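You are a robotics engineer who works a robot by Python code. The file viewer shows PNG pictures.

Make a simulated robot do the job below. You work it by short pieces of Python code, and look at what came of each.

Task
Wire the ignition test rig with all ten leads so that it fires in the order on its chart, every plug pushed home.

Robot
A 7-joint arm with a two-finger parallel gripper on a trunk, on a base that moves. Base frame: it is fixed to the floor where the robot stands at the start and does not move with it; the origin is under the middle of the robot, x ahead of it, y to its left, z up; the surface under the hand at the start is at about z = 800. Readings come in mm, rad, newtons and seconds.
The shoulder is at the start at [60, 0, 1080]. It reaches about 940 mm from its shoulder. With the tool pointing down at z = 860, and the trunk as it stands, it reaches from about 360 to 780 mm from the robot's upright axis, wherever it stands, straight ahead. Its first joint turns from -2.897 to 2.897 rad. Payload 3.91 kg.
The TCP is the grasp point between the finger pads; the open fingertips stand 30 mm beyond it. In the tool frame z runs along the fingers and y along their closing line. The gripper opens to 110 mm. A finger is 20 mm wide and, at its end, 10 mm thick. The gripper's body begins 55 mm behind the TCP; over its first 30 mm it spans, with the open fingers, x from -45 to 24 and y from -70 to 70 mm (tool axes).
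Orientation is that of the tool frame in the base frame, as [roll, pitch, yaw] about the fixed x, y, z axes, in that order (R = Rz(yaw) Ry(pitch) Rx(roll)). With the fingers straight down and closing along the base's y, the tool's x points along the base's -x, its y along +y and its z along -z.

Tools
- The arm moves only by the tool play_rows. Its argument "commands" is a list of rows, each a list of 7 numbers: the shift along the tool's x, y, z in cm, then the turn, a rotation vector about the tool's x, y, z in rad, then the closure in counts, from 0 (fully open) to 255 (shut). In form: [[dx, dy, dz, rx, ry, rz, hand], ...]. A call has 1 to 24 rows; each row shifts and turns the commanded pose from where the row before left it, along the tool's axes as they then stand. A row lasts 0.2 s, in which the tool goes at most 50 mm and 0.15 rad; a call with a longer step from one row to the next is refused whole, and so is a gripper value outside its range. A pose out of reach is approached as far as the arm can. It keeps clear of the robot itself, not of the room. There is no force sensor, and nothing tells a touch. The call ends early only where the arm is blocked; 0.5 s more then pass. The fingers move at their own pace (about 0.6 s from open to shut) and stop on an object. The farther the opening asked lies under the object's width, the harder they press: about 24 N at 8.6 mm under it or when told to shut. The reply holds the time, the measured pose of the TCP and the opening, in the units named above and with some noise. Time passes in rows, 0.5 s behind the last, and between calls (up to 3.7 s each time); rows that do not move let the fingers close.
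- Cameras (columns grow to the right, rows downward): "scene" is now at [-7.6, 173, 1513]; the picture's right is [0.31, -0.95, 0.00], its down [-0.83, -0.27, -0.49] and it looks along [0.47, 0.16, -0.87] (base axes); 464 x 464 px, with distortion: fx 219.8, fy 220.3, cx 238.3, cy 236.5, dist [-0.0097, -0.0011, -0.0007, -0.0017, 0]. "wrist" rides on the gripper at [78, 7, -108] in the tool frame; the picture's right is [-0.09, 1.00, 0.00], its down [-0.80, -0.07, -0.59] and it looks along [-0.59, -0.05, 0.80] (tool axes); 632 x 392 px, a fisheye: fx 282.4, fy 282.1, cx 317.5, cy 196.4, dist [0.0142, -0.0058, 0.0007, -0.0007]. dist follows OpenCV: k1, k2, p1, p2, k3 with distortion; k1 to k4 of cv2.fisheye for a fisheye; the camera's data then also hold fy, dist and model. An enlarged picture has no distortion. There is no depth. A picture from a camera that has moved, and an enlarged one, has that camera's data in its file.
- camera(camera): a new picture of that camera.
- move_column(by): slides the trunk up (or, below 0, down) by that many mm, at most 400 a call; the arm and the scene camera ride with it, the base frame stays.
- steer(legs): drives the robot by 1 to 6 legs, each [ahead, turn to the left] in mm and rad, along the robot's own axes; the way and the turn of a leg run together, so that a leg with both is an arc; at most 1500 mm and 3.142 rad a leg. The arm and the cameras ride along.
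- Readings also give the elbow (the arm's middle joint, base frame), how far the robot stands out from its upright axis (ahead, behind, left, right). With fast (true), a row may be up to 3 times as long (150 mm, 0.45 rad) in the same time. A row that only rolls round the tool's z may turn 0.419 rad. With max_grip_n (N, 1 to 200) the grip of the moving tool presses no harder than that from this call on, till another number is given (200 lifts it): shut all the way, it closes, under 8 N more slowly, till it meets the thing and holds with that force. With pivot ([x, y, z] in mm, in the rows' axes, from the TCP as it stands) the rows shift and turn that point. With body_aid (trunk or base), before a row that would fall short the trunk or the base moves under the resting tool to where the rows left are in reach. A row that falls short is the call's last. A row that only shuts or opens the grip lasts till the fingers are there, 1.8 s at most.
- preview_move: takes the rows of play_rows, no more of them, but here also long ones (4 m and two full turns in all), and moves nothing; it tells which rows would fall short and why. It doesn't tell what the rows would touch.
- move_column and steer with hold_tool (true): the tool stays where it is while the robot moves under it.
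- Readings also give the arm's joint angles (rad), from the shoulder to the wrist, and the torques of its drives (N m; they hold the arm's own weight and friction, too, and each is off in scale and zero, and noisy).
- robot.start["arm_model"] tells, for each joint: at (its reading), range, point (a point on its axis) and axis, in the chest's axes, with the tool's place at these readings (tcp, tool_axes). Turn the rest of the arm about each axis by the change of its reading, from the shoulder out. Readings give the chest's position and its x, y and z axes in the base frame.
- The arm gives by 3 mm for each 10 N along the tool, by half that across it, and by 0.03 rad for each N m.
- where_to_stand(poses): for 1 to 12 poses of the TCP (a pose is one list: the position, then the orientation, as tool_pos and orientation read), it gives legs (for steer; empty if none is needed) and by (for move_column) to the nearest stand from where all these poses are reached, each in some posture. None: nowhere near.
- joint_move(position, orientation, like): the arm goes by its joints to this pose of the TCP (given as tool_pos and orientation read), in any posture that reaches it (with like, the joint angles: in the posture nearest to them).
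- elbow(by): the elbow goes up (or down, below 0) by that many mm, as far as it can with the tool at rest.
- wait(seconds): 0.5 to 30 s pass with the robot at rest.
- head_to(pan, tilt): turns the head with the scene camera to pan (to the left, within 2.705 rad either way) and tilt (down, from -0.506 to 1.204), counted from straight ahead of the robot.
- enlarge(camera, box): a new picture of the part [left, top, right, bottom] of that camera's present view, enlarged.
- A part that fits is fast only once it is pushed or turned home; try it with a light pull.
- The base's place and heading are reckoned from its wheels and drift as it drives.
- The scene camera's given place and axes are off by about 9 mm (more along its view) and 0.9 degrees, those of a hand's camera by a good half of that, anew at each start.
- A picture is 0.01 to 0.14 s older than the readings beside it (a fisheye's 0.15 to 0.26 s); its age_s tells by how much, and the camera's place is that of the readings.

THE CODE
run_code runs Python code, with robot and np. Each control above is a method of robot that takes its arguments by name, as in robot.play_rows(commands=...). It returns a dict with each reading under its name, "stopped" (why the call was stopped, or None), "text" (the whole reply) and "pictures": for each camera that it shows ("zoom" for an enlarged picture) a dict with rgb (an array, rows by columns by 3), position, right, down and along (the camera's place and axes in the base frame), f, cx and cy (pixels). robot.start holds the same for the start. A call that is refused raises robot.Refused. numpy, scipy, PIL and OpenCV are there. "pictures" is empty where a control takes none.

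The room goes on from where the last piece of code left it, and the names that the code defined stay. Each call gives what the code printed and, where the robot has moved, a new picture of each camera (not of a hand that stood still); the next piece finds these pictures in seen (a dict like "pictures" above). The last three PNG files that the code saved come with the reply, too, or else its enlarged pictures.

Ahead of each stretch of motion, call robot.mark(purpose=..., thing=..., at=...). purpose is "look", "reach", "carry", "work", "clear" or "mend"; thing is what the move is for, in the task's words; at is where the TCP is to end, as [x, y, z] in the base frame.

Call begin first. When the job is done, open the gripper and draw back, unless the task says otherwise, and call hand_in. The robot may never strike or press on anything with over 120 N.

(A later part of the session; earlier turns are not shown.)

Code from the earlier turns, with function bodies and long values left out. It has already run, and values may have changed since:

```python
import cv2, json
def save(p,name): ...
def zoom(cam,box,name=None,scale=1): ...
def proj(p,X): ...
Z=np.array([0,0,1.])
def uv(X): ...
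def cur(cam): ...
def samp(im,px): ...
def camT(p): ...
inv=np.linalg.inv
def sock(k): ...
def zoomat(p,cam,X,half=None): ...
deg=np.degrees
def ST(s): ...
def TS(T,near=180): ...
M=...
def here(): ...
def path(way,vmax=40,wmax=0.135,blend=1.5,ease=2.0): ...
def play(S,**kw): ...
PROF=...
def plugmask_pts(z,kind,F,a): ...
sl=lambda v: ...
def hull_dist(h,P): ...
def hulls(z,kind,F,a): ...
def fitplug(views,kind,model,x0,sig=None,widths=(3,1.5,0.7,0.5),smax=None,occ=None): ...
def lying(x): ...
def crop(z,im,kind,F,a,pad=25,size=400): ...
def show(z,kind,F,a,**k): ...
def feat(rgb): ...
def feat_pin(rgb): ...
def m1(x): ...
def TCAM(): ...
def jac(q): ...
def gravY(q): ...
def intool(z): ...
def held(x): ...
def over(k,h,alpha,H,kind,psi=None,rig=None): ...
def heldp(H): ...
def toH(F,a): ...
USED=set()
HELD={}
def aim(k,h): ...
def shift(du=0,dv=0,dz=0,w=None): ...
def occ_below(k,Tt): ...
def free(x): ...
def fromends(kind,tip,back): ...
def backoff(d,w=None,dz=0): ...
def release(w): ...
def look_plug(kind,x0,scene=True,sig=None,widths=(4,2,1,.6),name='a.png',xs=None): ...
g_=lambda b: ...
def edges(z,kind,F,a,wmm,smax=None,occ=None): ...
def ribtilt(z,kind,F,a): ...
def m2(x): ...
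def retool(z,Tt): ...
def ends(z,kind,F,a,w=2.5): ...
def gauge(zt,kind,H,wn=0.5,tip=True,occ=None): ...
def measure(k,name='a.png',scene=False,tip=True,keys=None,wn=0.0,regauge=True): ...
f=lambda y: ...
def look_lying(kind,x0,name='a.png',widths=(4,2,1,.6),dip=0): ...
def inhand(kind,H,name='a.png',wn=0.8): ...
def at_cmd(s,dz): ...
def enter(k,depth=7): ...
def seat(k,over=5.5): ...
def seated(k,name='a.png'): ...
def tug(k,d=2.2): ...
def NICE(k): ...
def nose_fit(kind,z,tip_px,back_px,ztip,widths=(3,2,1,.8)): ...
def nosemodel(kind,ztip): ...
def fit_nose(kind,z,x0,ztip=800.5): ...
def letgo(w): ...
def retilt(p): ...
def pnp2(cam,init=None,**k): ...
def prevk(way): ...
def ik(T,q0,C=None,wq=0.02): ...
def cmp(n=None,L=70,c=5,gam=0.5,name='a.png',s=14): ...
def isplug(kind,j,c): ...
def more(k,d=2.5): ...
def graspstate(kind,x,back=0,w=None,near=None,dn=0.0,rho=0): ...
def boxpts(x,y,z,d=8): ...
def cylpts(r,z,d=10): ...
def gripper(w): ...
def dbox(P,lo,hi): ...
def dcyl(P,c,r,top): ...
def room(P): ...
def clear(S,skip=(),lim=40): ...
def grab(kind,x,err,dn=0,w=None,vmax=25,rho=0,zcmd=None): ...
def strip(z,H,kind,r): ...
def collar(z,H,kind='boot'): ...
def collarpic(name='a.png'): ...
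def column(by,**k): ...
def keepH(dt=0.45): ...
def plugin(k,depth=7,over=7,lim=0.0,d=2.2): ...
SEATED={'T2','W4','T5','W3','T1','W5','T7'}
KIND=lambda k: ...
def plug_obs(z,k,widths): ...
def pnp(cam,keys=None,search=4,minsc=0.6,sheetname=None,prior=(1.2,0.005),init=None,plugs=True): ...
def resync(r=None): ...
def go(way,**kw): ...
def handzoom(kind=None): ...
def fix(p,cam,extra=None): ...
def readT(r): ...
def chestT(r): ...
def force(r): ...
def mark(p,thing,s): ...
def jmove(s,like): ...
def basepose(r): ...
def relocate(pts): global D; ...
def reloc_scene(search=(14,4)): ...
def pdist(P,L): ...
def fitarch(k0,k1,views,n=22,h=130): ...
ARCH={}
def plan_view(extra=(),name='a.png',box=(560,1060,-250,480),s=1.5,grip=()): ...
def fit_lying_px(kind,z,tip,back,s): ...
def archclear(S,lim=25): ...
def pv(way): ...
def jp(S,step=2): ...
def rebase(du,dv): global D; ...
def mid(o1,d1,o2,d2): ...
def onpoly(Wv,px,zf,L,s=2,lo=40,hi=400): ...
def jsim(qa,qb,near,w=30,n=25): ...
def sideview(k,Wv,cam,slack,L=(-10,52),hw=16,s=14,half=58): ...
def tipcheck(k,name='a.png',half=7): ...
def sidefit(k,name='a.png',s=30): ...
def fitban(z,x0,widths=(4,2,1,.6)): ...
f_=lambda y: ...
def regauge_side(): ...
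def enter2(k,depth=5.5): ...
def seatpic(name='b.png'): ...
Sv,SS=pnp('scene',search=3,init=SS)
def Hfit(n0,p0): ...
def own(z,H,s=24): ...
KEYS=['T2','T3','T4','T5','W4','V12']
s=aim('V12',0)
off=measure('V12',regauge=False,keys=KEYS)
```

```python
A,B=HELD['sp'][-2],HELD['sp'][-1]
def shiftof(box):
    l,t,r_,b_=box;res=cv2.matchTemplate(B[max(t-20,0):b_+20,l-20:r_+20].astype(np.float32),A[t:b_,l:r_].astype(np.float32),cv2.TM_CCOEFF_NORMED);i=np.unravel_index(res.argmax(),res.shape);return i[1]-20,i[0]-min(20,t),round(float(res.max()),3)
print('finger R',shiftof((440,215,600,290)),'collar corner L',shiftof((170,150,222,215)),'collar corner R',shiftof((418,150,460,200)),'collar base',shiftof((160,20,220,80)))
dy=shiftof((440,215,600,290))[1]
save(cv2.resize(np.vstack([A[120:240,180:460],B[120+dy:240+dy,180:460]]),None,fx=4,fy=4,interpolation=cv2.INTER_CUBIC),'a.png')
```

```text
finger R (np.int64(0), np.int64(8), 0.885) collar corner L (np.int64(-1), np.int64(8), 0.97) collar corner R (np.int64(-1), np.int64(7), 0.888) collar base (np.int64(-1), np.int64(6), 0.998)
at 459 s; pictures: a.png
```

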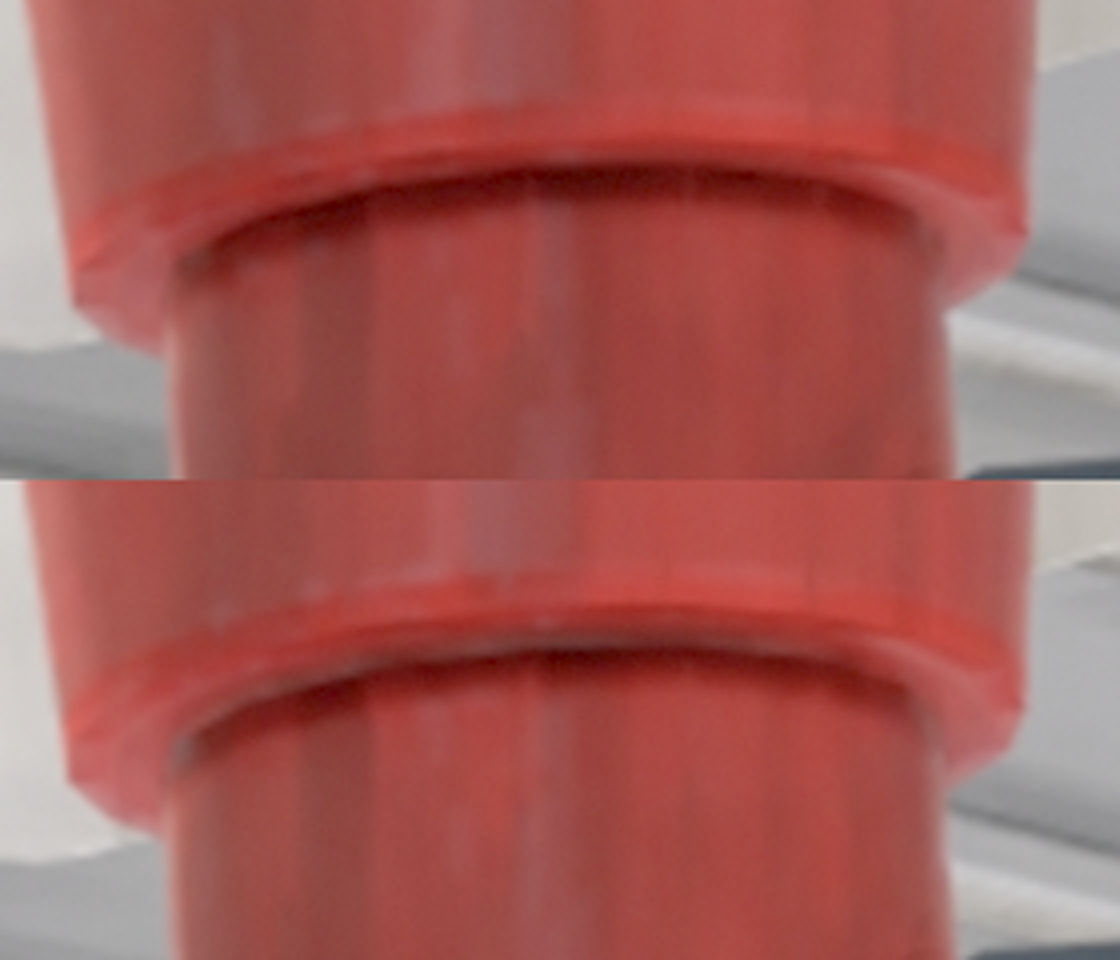

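```python
SEATED.discard('V12')
HELD['d']=5.0
b0=backoff(25,22);end=[905,265,965,330,-40,0,60]
mark('clear','red plug in the 12 V socket',end)
letgo(22)
Wv=fix(cur('wrist'),'wrist');zz=zoom('wrist',[285,125,347,215]);save((255*(zz['rgb']/255.)**0.7).astype(np.uint8),'b.png')
b0=backoff(25,22);b0[2]-=4
r=go([list(b0),[845,318,918,324,-45,0,30],end],vmax=30);print(force(r))
zc=zoom('scene',[205,135,335,275],'c.png',2)
```

```text
rows 2 cmd [772.72 346.77 888.64 323.   -45.95   0.13] meas-cmd [-0.43 -1.35 -0.36 -0.01  0.17 -0.2 ] w 22.5 q [-0.38  1.47  0.58  0.64 -0.3   0.37 -0.44] chest z 1162.4
rows 8 cmd [905. 265. 965. 330. -40.   0.] meas-cmd [ 0.21  0.67 -3.35 -0.16 -0.11 -0.11] w 59.5 q [-0.01  1.04  0.67  1.44 -0.33  0.25 -0.51] chest z 1162.4
[ 0.44 -0.98  0.55]
at 462 s; pictures: scene, wrist, b.png, c.png
```

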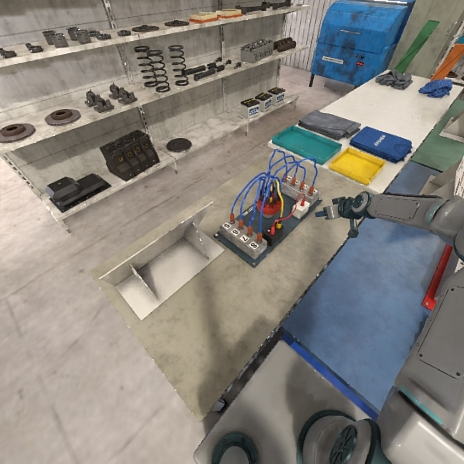

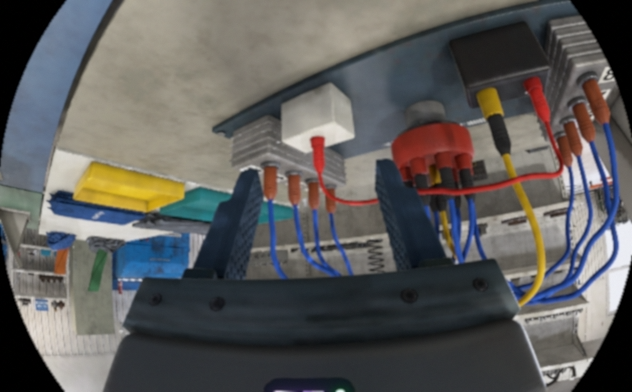

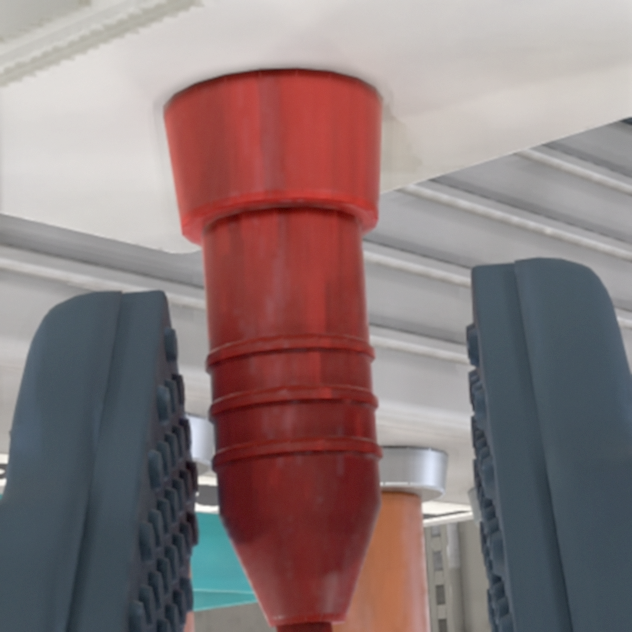

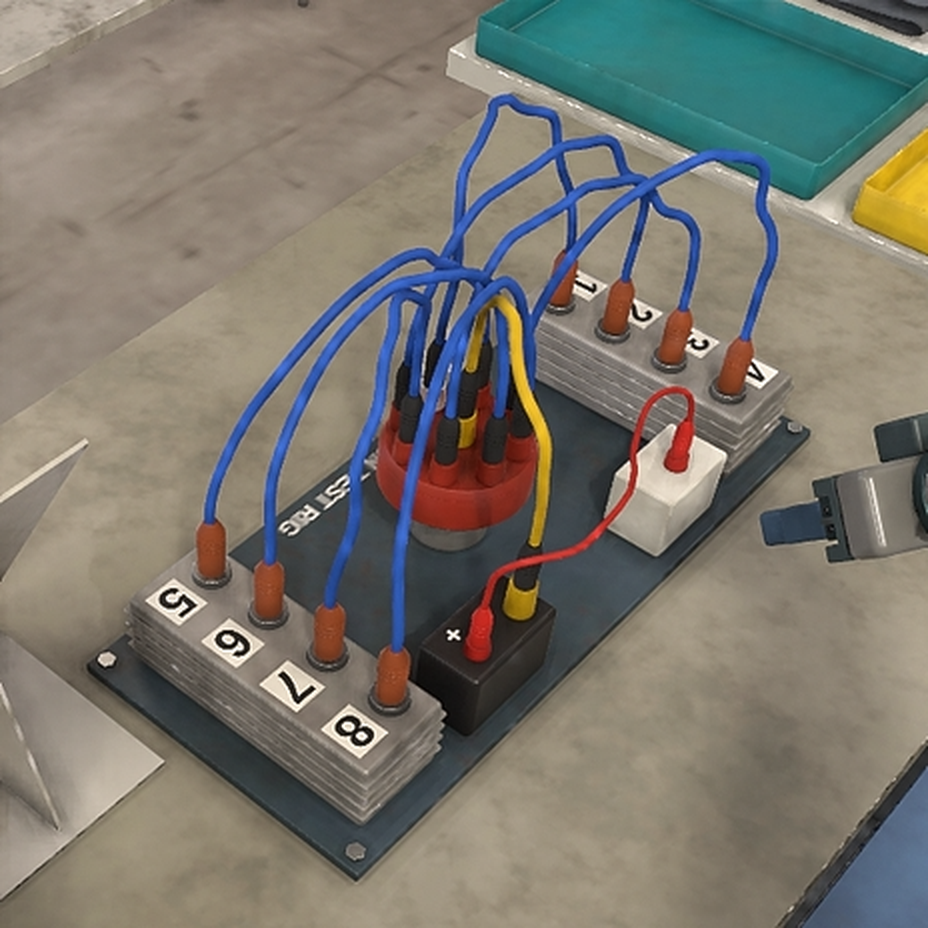

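```python
z=zoom('scene',[254,183,284,213],'a.png',2)
z=zoom('wrist',[392,125,478,211]);save(cv2.resize((255*(z['rgb']/255.)**0.7).astype(np.uint8),None,fx=1.5,fy=1.5,interpolation=cv2.INTER_CUBIC),'b.png')
z=zoom('scene',[276,166,316,206],'c.png',2)
```

```text
at 462 s; pictures: a.png, b.png, c.png
```

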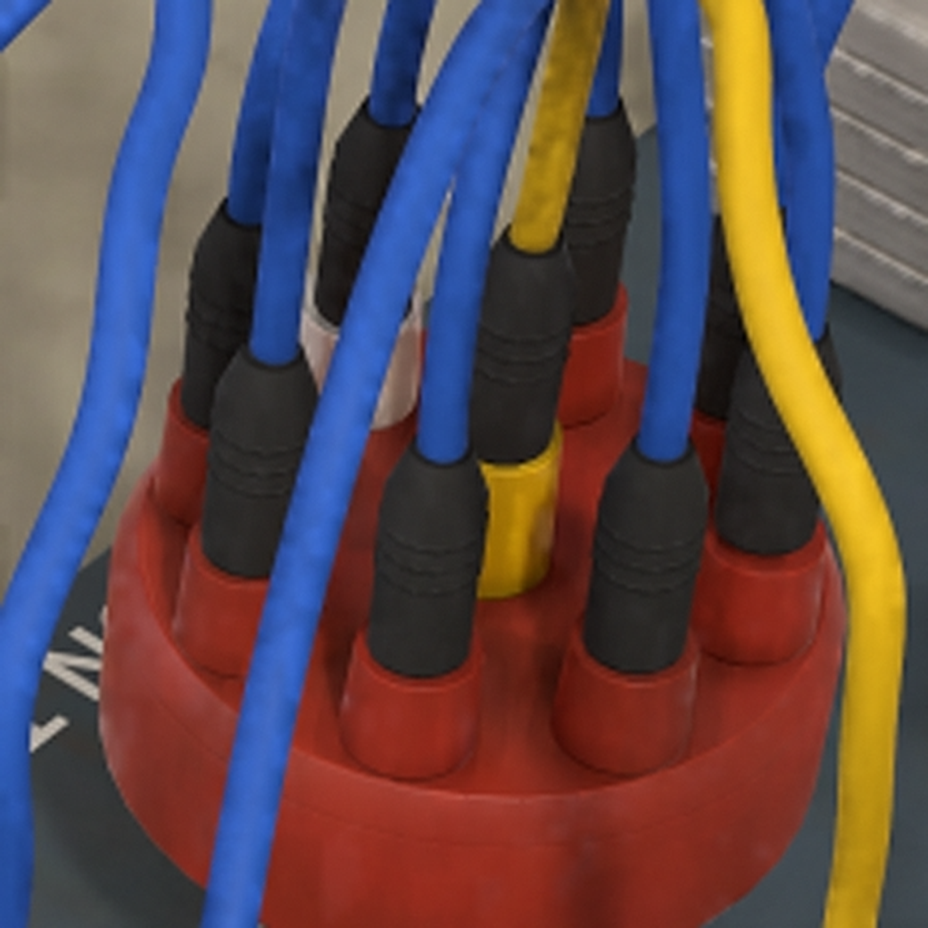

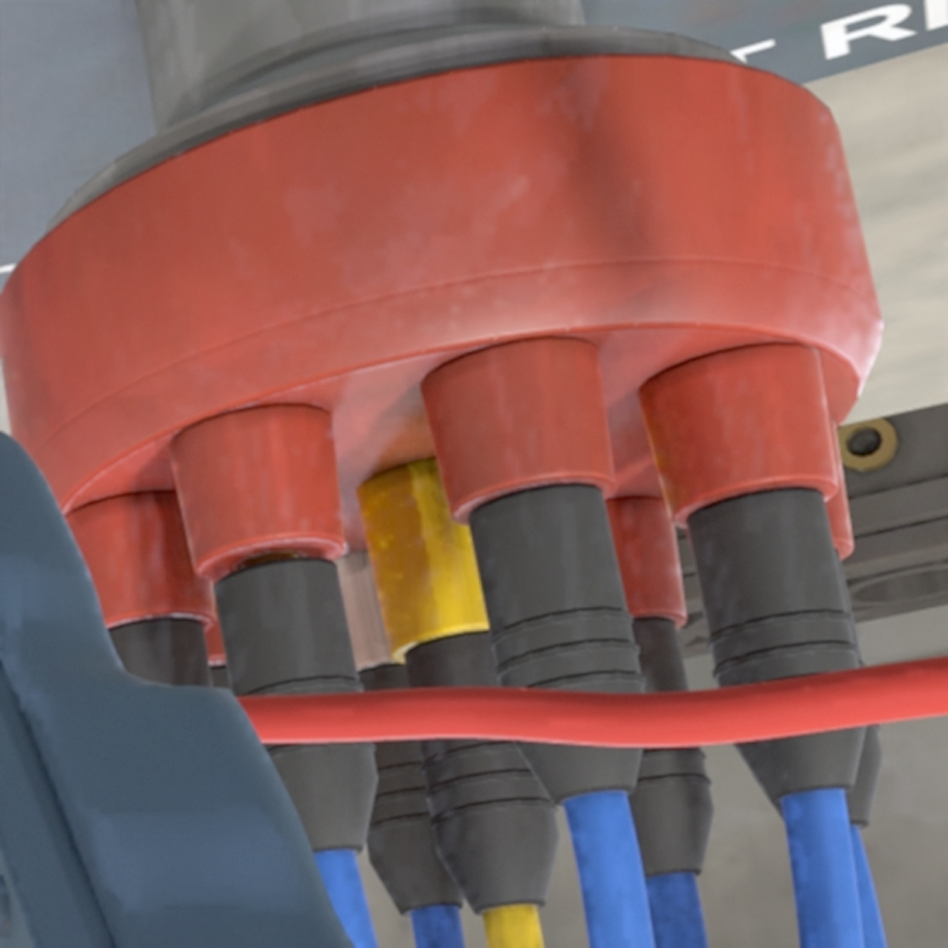

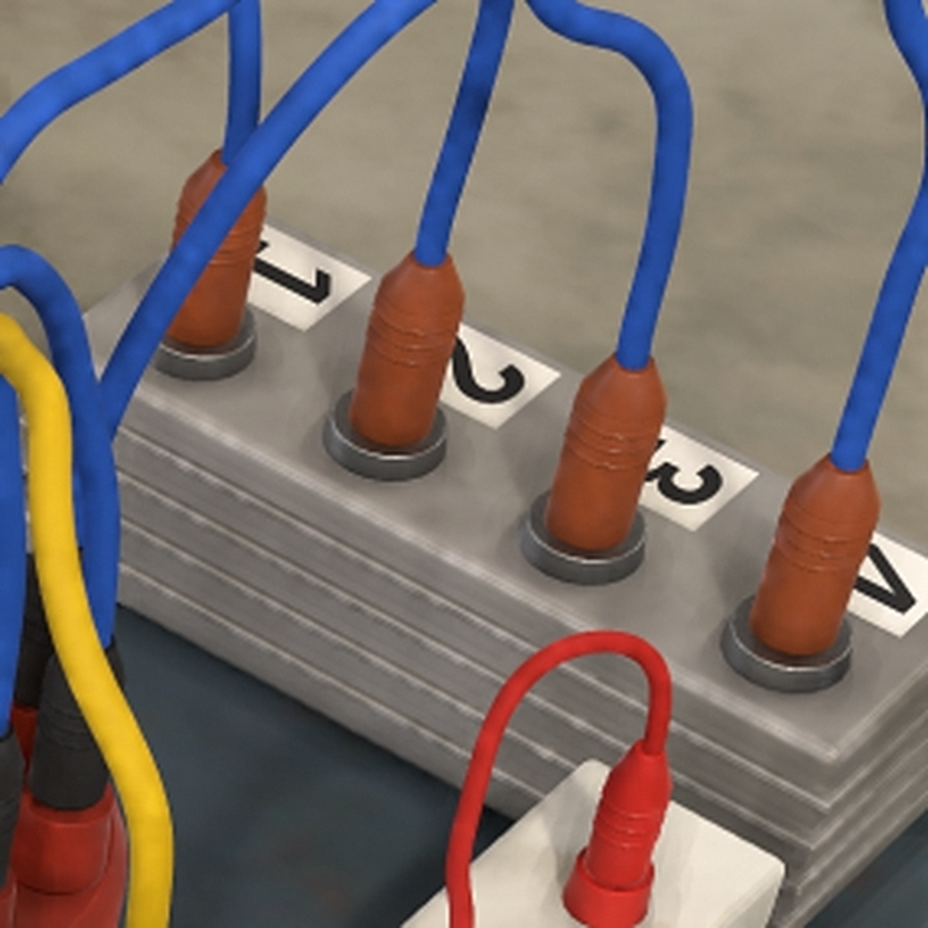

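```python
SEATED.discard('T3');HELD.pop('slack',None)
Wv,xs=pnp2('wrist')
def seatview(k,Wv,cam,slack,s=10,half=None):
    kind=KIND(k) if k not in('V12','CP') else 'ban';X=sock(k);z=fix(zoomat(Wv,cam,X+16*Z,half or (32 if cam=='wrist' else 10)),cam,slack);v=z['position']-X;el=deg(np.arctan2(v[2],np.linalg.norm(v[:2])));v[2]=0;v/=np.linalg.norm(v);e=np.cross(Z,v)
    a=np.arange(50,-12,-1/s);b=np.arange(-13,13,1/s);P=X+a[:,None,None]*Z+b[None,:,None]*e
    im=samp(z['rgb'].astype(np.float32),proj(z,P.reshape(-1,3))).reshape(len(a),len(b),3);im=(255*(np.clip(im,0,255)/255.)**0.6).astype(np.uint8).copy()
    for h in(0,PROF[kind][-1][0]): y=int(round((50-h)*s));cv2.line(im,(0,y),(30,y),(0,255,0),1);cv2.line(im,(im.shape[1]-30,y),(im.shape[1],y),(0,255,0),1)
    cv2.putText(im,f'{k} {el:.0f}',(3,14),0,0.5,(255,255,0),1);return im
for nm,ks in(('a.png',['T2','T3','T4','T5','TC']),('b.png',['T0','T1','T6','T7','CY']),('c.png',['W5','W6','W7','W8','CP'])):
    save(np.hstack([seatview(k,Wv,'wrist',xs) for k in ks]),nm)
```

```text
pnp wrist ['t4', 't5', 't6', 'w1', 'w2', 'w6', 'w3', 'w7', 'w4', 'cy'] med 0.26 max 0.78 slack [-1.94 -1.43 -0.75] [2.63 1.07 1.98]
at 462 s; pictures: a.png, b.png, c.png
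```

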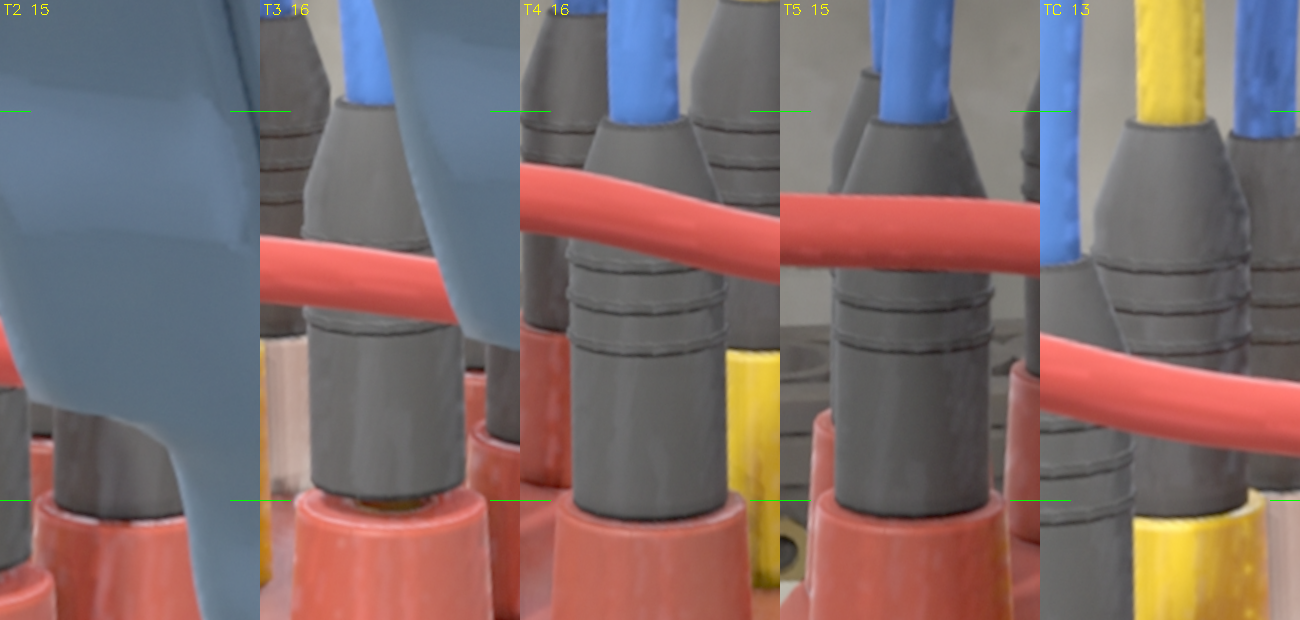

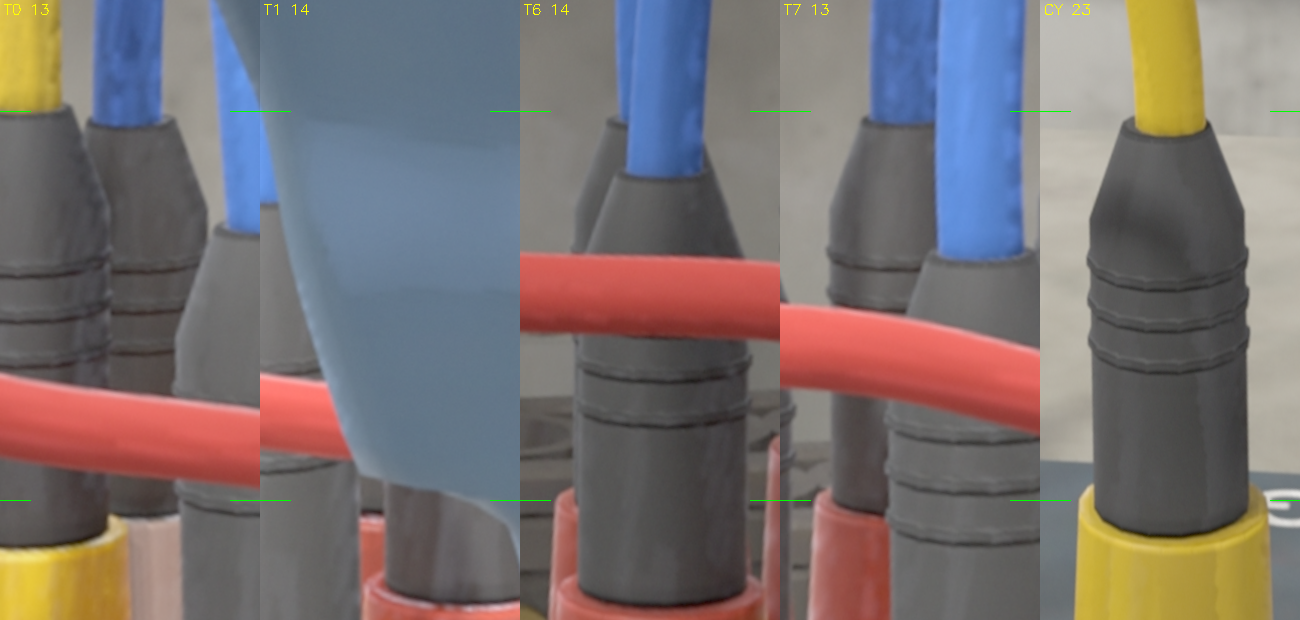

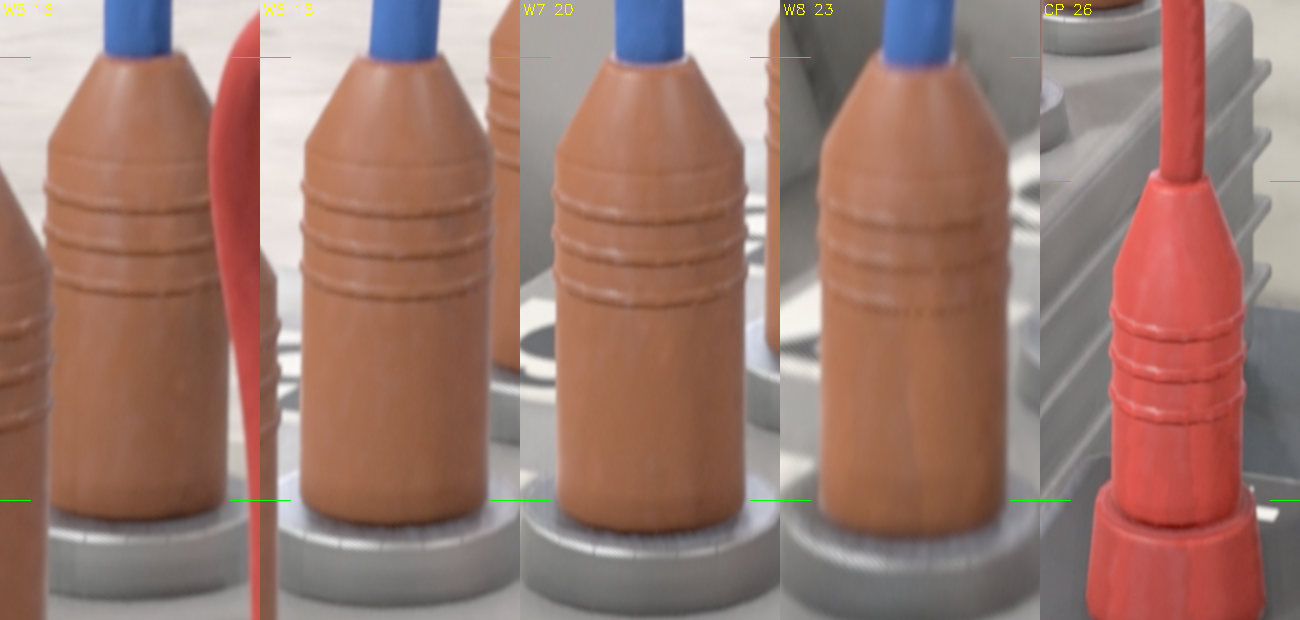

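```python
save(cv2.resize(cur('wrist')['rgb'][100:340,280:632],None,fx=3,fy=3,interpolation=cv2.INTER_CUBIC),'a.png')
zc=zoom('scene',[245,160,315,240],'c.png',2)
```

```text
at 462 s; pictures: a.png, c.png
```

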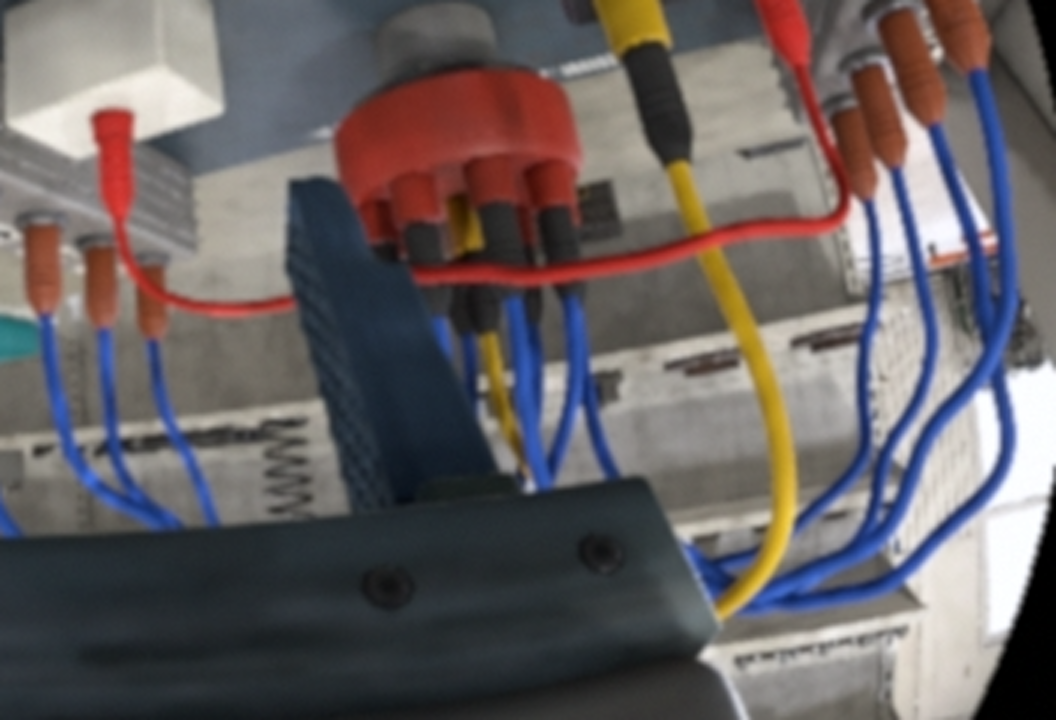

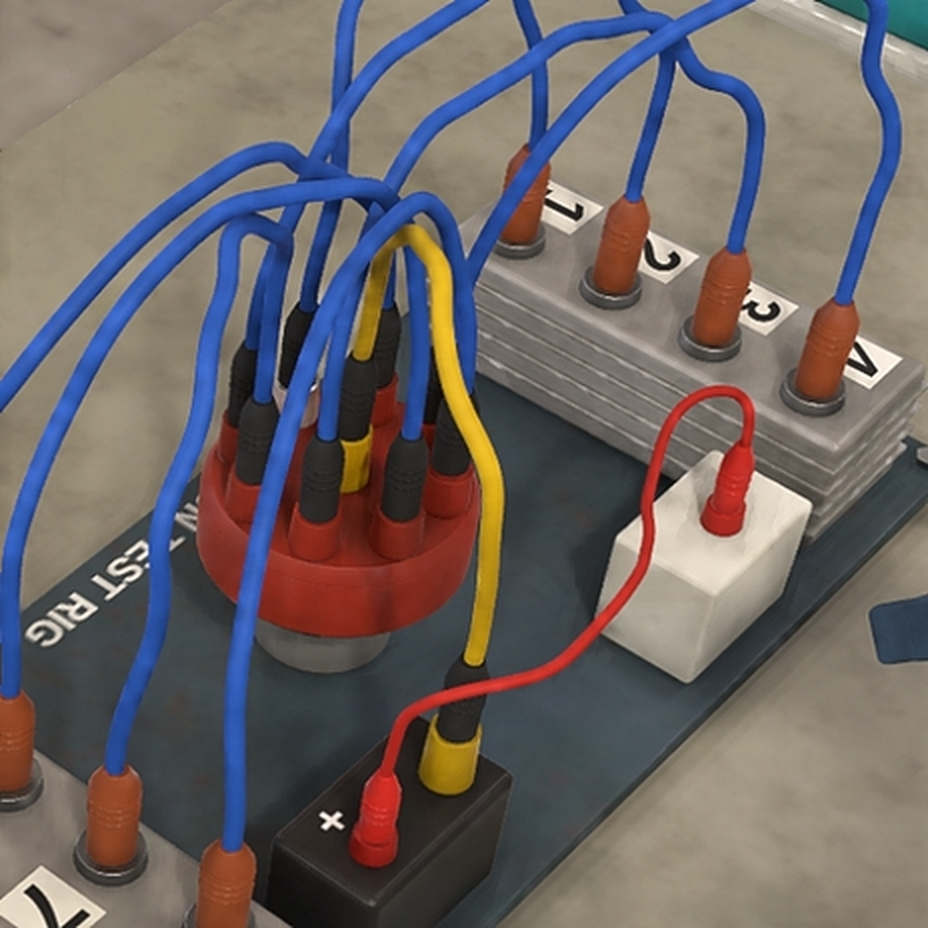

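```python
zf=fix(zc,'scene',SS);raw=lambda p_:(280+(p_[0]+.5)/3-.5,100+(p_[1]+.5)/3-.5)
LY=[(476,660),(487,560),(492,490),(480,445),(455,395),(442,330),(437,270),(420,238),(405,234)]
PY=[onpoly(Wv,raw(p_),zf,LY,lo=100,hi=450) for p_ in[(680,170),(712,260),(750,340),(775,410),(784,490),(775,550),(750,585),(722,608)]];print(np.round(PY))
LR=[(746,445),(745,405),(718,392),(680,410),(655,460),(646,510),(645,560),(615,605),(570,658),(510,682),(440,698),(402,720),(388,770)]
PR=[onpoly(Wv,raw(p_),zf,LR,lo=100,hi=400) for p_ in[(122,235),(145,285),(200,308),(285,302),(430,275),(520,275),(640,263),(740,232),(830,222),(843,180),(805,85)]];print(np.round(PR))
LH=[(233,845),(237,700),(255,550),(285,420),(320,320),(365,250),(420,203),(450,230),(465,300)]
PH=[onpoly(Wv,raw(p_),zf,LH,lo=100,hi=450) for p_ in[(978,80),(1002,190),(1010,290),(990,365),(940,425),(908,480),(885,535),(820,575),(760,600)]];print(np.round(PH))
ARCH[('TC','CY')]=np.vstack([[(660,236,957),(666,232,1005),(690,215,1040)],np.array(PY)[::-1,:3],[(778,153,935)]])
ARCH[('V12','CP')]=np.vstack([[(776,348,906)],np.array(PR)[:,:3],[(780,105,911)]])
```

```text
[[ 780.  153.  935.    0.]
 [ 780.  150.  963.    0.]
 [ 782.  143.  987.    0.]
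 [ 782.  139. 1007.    0.]
 [ 779.  138. 1029.    0.]
 [ 764.  140. 1048.    0.]
 [ 750.  146. 1059.    0.]
 [ 740.  155. 1068.    0.]]
[[775. 348. 912.   0.]
 [775. 340. 933.   1.]
 [768. 322. 944.   0.]
 [769. 288. 948.   0.]
 [795. 232. 954.   0.]
 [809. 205. 962.   0.]
 [816. 173. 966.   0.]
 [816. 146. 964.   0.]
 [804. 118. 963.   0.]
 [788. 106. 950.   0.]
 [780. 106. 918.   0.]]
[[ 764.   37.  923.    0.]
 [ 760.   39.  957.    0.]
 [ 755.   43.  987.    0.]
 [ 749.   53. 1008.    0.]
 [ 737.   71. 1023.    0.]
 [ 731.   83. 1039.    0.]
 [ 728.   92. 1055.    0.]
 [ 718.  115. 1066.    0.]
 [ 712.  137. 1073.    0.]]
at 462 s; pictures: none, as the robot has not moved
```

```python
ARCH[('T3','W8')]=np.vstack([[(699,252,950),(700,248,995),(703,232,1035),(707,200,1062),(710,168,1073)],np.array(PH)[::-1,:3]])
Hg=np.array([12,0,0,0,0.]);gt=over('T3',2.0,170,Hg,'pin');print(gt)
def backfrom(s,d,dz=0,w=21):
    t=np.r_[s[:6],w];t[:3]-=d*uv(ST(s)[:3,2]);t[2]+=dz;return t
hv=backfrom(gt,28);hv[:3]+=[-1.5,-1,2]
way=[[850,238,1005,345,-44,0,30],[780,238,998,350,-45,0,22],list(hv)]
S=path(way,vmax=15);S=np.vstack([S,backfrom(gt,14),np.r_[gt,21]]);clear(S,lim=25);archclear(S,lim=35);jp(S,4);print(pv(way+[gt,gt-[0,0,14,0,0,0]])['text'])
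```

```text
[698.98 251.94 924.75 350.   -45.     0.  ]
clearances {'fingers-plugs': (3, 18), 'fingers-towers': (7, 18), 'body-plugs': (17, 18), 'fingers-cap': (25, 18)}
arches {'fingers-V12': (22, 18), 'body-TC': (22, 16), 'fingers-T4': (7, 18), 'fingers-T3': (10, 18), 'body-V12': (14, 18), 'fingers-T2': (23, 18), 'body-T3': (24, 18), 'camera-V12': (10, 18), 'body-T4': (34, 18), 'fingers-TC': (35, 18), 'wrist-V12': (29, 18)}
0 [902. 264. 967. 331. -40.] [-0.01  1.03  0.68  1.44 -0.33  0.26 -0.52] 0.0
4 [858. 242. 999. 343. -43.] [ 0.04  1.1   0.87  1.37 -0.36  0.39 -0.7 ] 0.0
8 [ 801.  238. 1000.  349.  -45.] [-0.06  1.19  0.92  1.2  -0.37  0.49 -0.77] 0.0
12 [751. 242. 974. 350. -45.] [-0.2   1.3   0.91  0.99 -0.38  0.55 -0.8 ] 0.0
16 [717. 248. 947. 350. -45.] [-0.3   1.4   0.91  0.8  -0.38  0.6  -0.83] 0.0
18 [699. 252. 925. 350. -45.] [-0.38  1.49  0.92  0.62 -0.38  0.65 -0.87] 0.0
every row is in reach
at 462 s; pictures: scene, wrist
```

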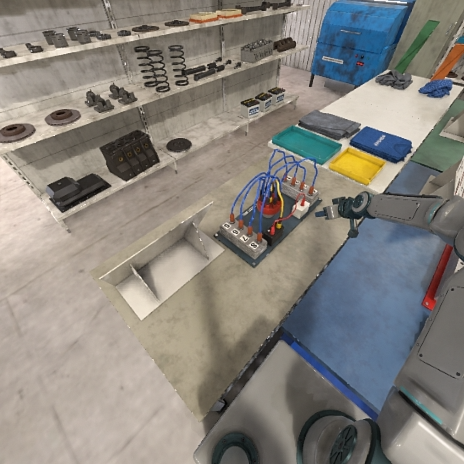

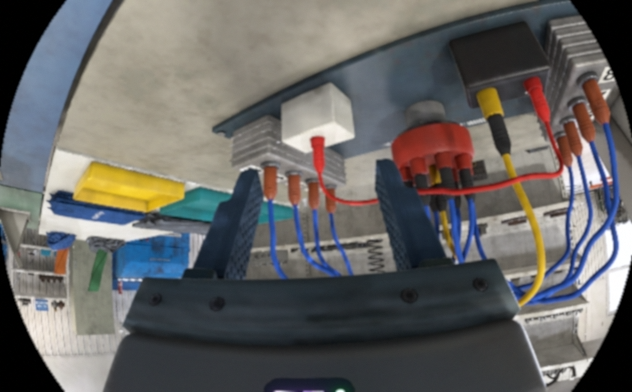

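```python
mark('mend','plug in the cap tower for cylinder 8, risen 2 mm: grip it again',gt)
r=go(way,vmax=28)
Wv,xs=pnp2('wrist');Tt=camT(Wv)@inv(TCAM());err=TS(Tt,M['psi'])-here();print('tool-cmd',err,force(r))
save(np.hstack([seatview(k,Wv,'wrist',xs,half=45) for k in['T1','T2','T3','T0','TC']]),'a.png')
save(np.hstack([seatview(k,Wv,'wrist',xs) for k in['W1','W2','W3','W4','V12']]),'b.png')
```

```text
rows 10 cmd [716.98 247.51 946.55 350.   -45.    -0.  ] meas-cmd [ 0.53 -1.18 -1.91  0.    0.14 -0.15] w 21.7 q [-0.31  1.41  0.91  0.78 -0.38  0.61 -0.83] chest z 1162.4
pnp wrist ['t4', 't5', 'w1', 'w2', 'w3', 'w7', 'w4'] med 0.19 max 0.36 slack [-2.81 -1.22 -2.23] [-3.37  1.04  1.91]
tool-cmd [ 2.88  1.77 -2.35  0.02 -0.02 -0.26] [-1.93  1.05 -0.76]
at 465 s; pictures: scene, wrist, a.png, b.png
```

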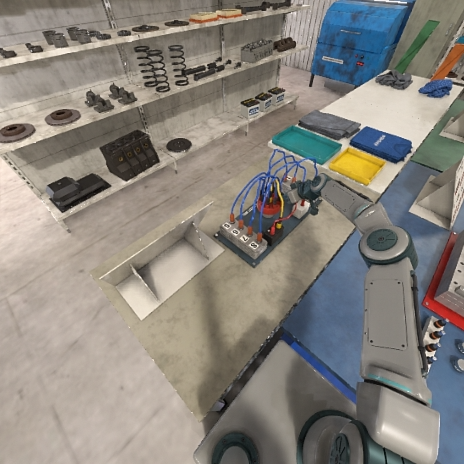

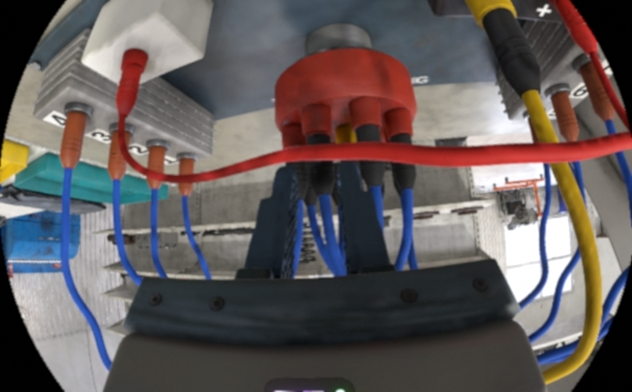

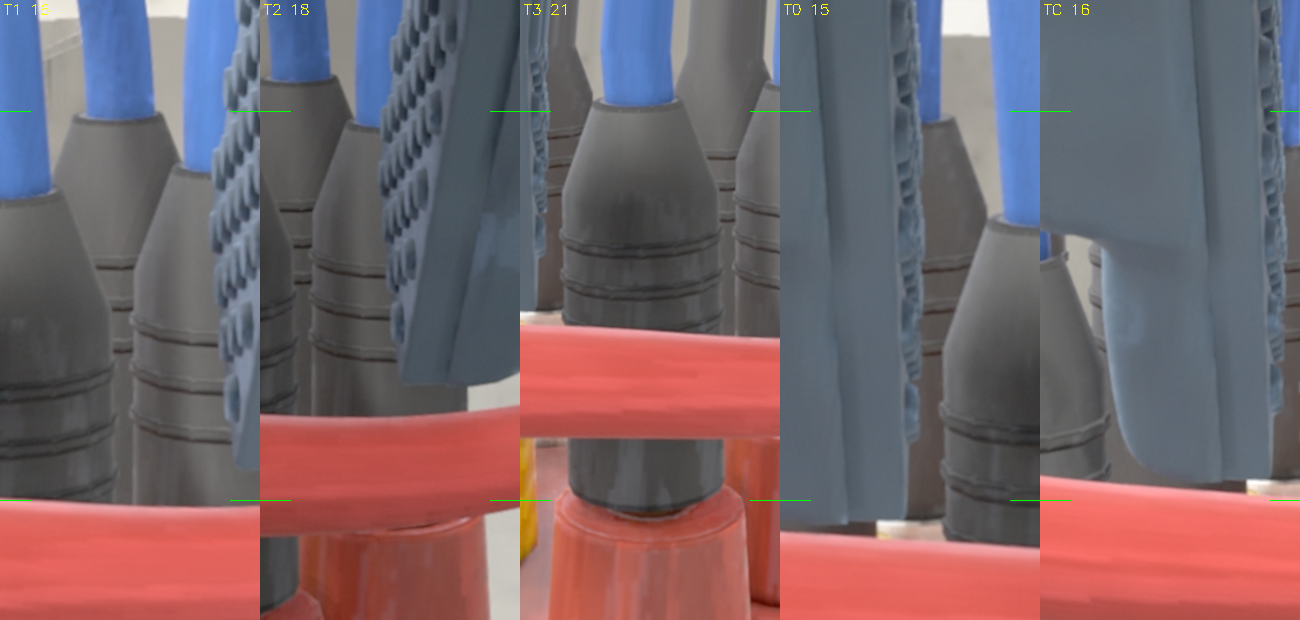

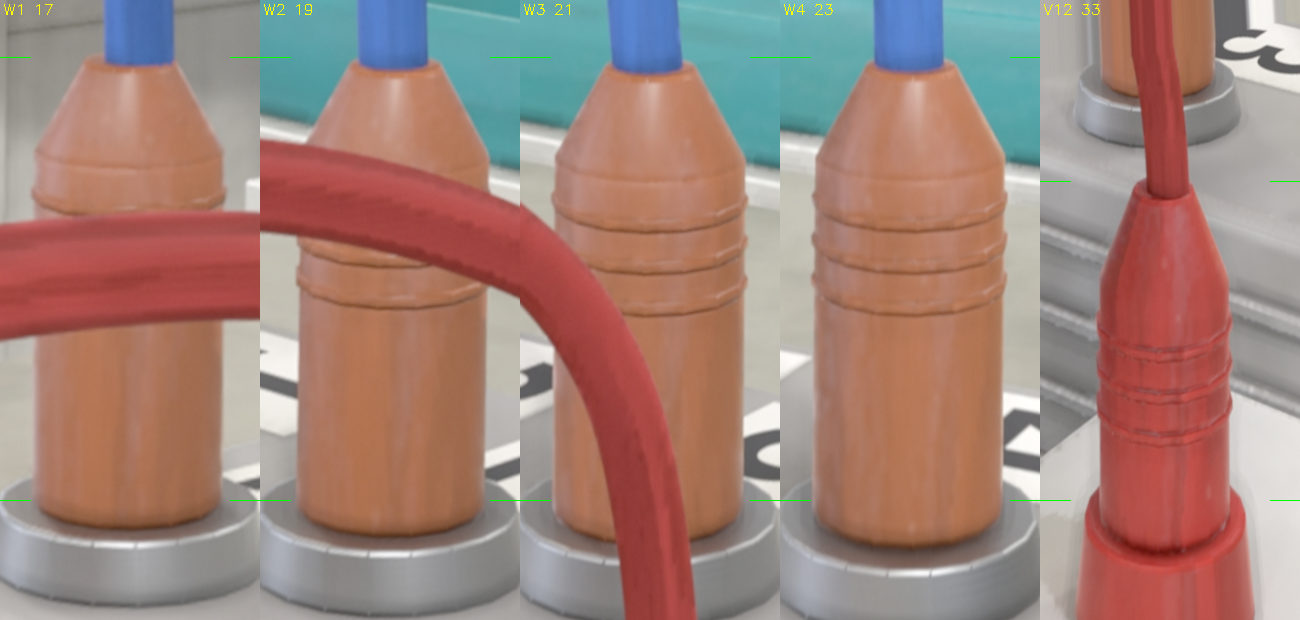

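```python
c=np.r_[gt,M['w']];c[:3]-=err[:3];c[4:6]-=err[4:6]
r=go([list(c)],vmax=12)
HELD.clear();HELD['kind']='pin';HELD['slack']=xs;HELD['H']=Hg.copy()
off=measure('T3',regauge=False)
```

```text
rows 5 cmd [696.1  250.17 927.1  350.   -44.98   0.26] meas-cmd [-0.72  0.14  0.39  0.09 -0.29 -0.16] w 21.7 q [-0.39  1.49  0.92  0.62 -0.37  0.65 -0.87] chest z 1162.4
pnp wrist ['t4', 't5', 'w1', 'w2', 'w3', 'w7', 'w4', 'cy'] med 0.21 max 0.40 slack [-0.69 -1.15 -1.08] [ 1.65 -0.34  0.09]
tool-cmd [ 2.52  1.96 -1.93  0.04 -0.2  -0.21] 
tip-sock [ -0.45   0.23 -13.09] face-sock [-0.4   0.21  2.41] lean deg [-0.16  0.08] F [-0.17  0.18 -0.24]
at 466 s; pictures: scene, wrist, a.png
```

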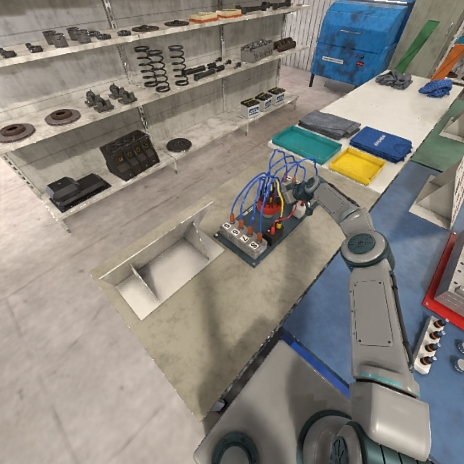

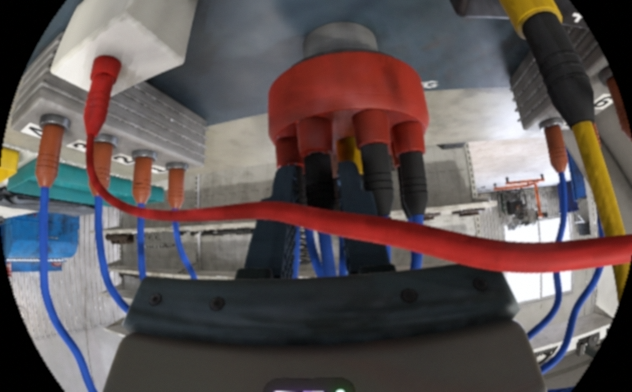

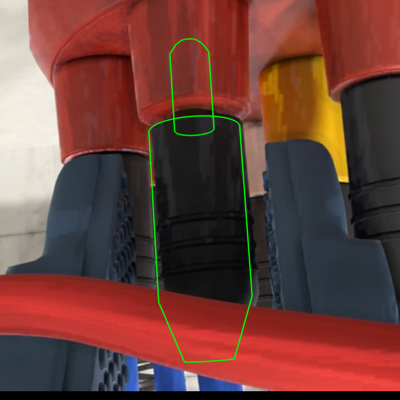

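```python
mark('mend','press the risen plug home in the cap tower for cylinder 8',shift(0,0,-2))
r=play(np.array([shift(0,0,0,0)]));print(force(r))
HELD['H']=Hg+[0.4,0.25,0.4,0,0];measure('T3',regauge=False,name=None);HELD['zt0']=HELD['zt'];HELD['H0']=HELD['H'].copy();seatpic()
Z0=here()[2]
r=play(np.array([shift(0,0,-d_) for d_ in(5,10,13.5,15)]));measure('T3',regauge=False,name=None);seatpic()
```

```text
rows 1 cmd [696.1  250.17 927.1  350.   -44.98   0.26] meas-cmd [ 0.12  1.08  0.89  0.09 -0.29 -0.16] w 13.8 q [-0.39  1.49  0.92  0.61 -0.37  0.65 -0.87] chest z 1162.4
[ 1.   -1.72  0.73]
pnp wrist ['t2', 't4', 't5', 'w1', 'w2', 'w3'] med 0.24 max 0.28 slack [-3.44 -2.96 -0.4 ] [-1.9   1.92  1.3 ]
tool-cmd [ 2.28  2.01 -1.49  0.17 -0.31 -0.22] 
tip-sock [ -0.39  -0.04 -13.05] face-sock [-0.31 -0.06  2.45] lean deg [-0.27  0.09] F [ 1.   -1.72  0.73]
rows 4 cmd [696.1  250.17 912.1  350.   -44.98   0.26] meas-cmd [ 1.96  1.47 12.79 -0.06 -1.09  0.04] w 13.8 q [-0.39  1.5   0.93  0.61 -0.36  0.64 -0.89] chest z 1162.4
pnp wrist ['t4', 't5', 'w1', 'w5', 'w3'] med 0.21 max 0.33 slack [-2.72 -1.42 -1.05] [ 4.41  2.77 -1.57]
tool-cmd [ 2.8   1.96 11.2   0.23 -1.   -0.06] 
tip-sock [ -0.18   0.06 -15.35] face-sock [ 0.07 -0.04  0.14] lean deg [-0.92  0.37] F [-0.53 -2.94 20.97]
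at 468 s; pictures: scene, wrist, b.png
```

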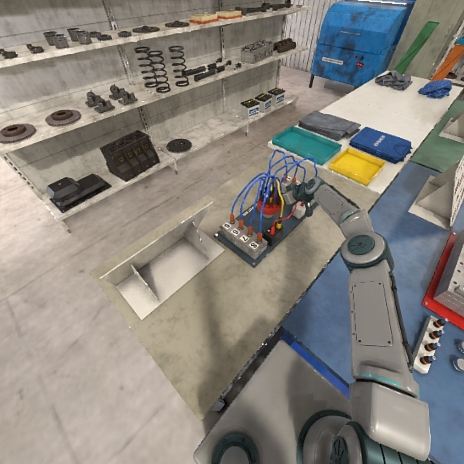

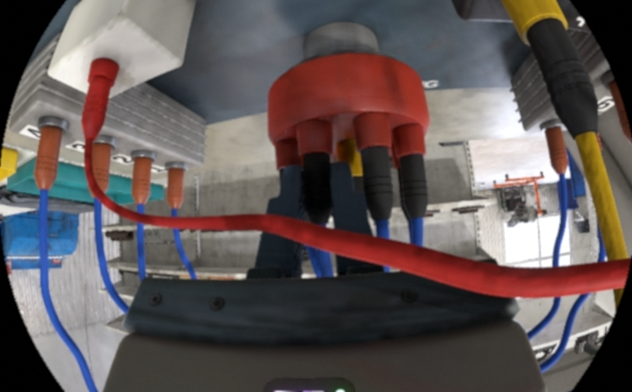

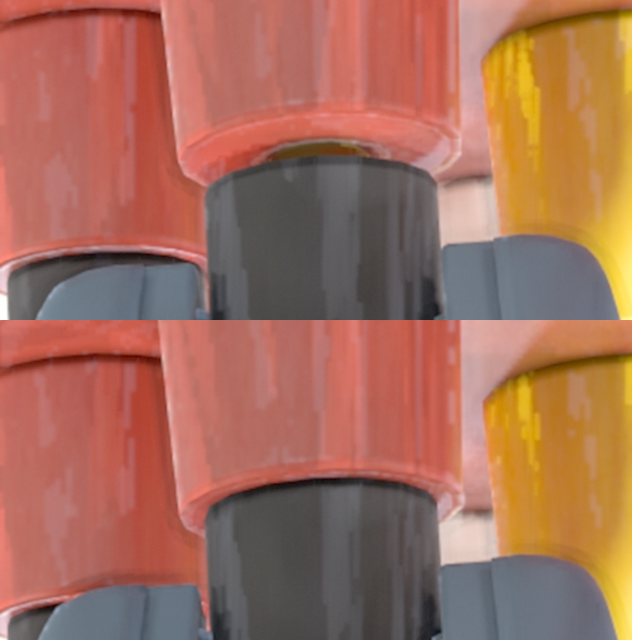

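```python
mark('mend','light pull on the plug in the cap tower for cylinder 8',shift(0,0,15.5))
r=play(np.array([shift(0,0,9),shift(0,0,15.6)]));measure('T3',regauge=False,name=None);seatpic()
```

```text
rows 2 cmd [696.1  250.17 927.7  350.   -44.98   0.26] meas-cmd [ 0.05  1.87 -2.86 -0.    0.11 -0.12] w 13.8 q [-0.39  1.49  0.91  0.61 -0.37  0.65 -0.87] chest z 1161.8
pnp wrist ['t4', 't5', 'w1', 'w2', 'w4', 'cy'] med 0.21 max 0.33 slack [-1.75 -1.82 -0.77] [-2.63  0.89  0.35]
tool-cmd [ 1.77  1.93 -4.37  0.12 -0.02 -0.22] 
tip-sock [ -0.76  -0.13 -15.32] face-sock [-0.76 -0.14  0.18] lean deg [0.01 0.04] F [ 2.26 -1.88 -7.09]
at 469 s; pictures: scene, wrist, b.png
```

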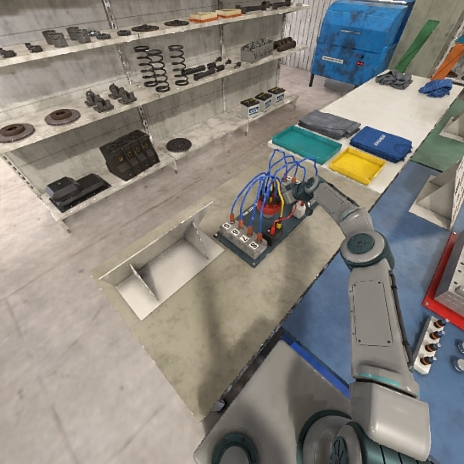

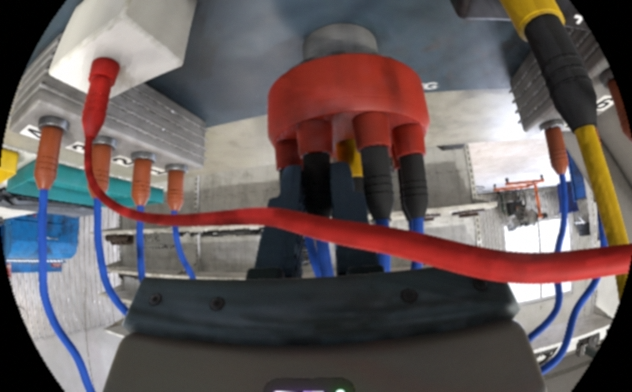

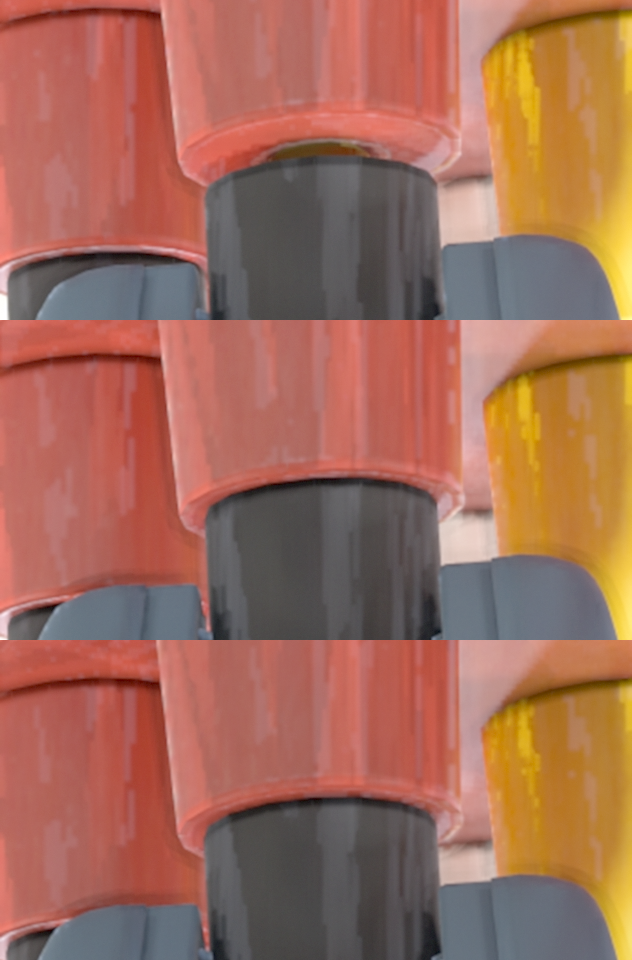

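```python
mark('clear','plug in the cap tower for cylinder 8',backoff(30))
s=shift(0,0,-4.0);s2=s.copy();s2[6]=21
r=play(np.array([s,s,s2,s2]));measure('T3',regauge=False);seatpic()
```

```text
rows 4 cmd [696.1  250.17 923.7  350.   -44.98   0.26] meas-cmd [ 0.46 -0.02 -1.3   0.01 -0.06  0.04] w 21.1 q [-0.39  1.49  0.91  0.62 -0.37  0.64 -0.87] chest z 1162.4
pnp wrist ['t4', 't5', 'w1'] med 0.07 max 0.07 slack [-2.29 -0.79 -2.38] [ 3.99  6.55 -4.26]
tool-cmd [ 4.05  1.94 -1.68  0.34  0.04  0.11] 
tip-sock [  1.58   0.03 -16.63] face-sock [ 1.54 -0.06 -1.13] lean deg [0.12 0.35] F [ 0.28  0.36 -0.02]
at 471 s; pictures: scene, wrist, a.png, b.png
```

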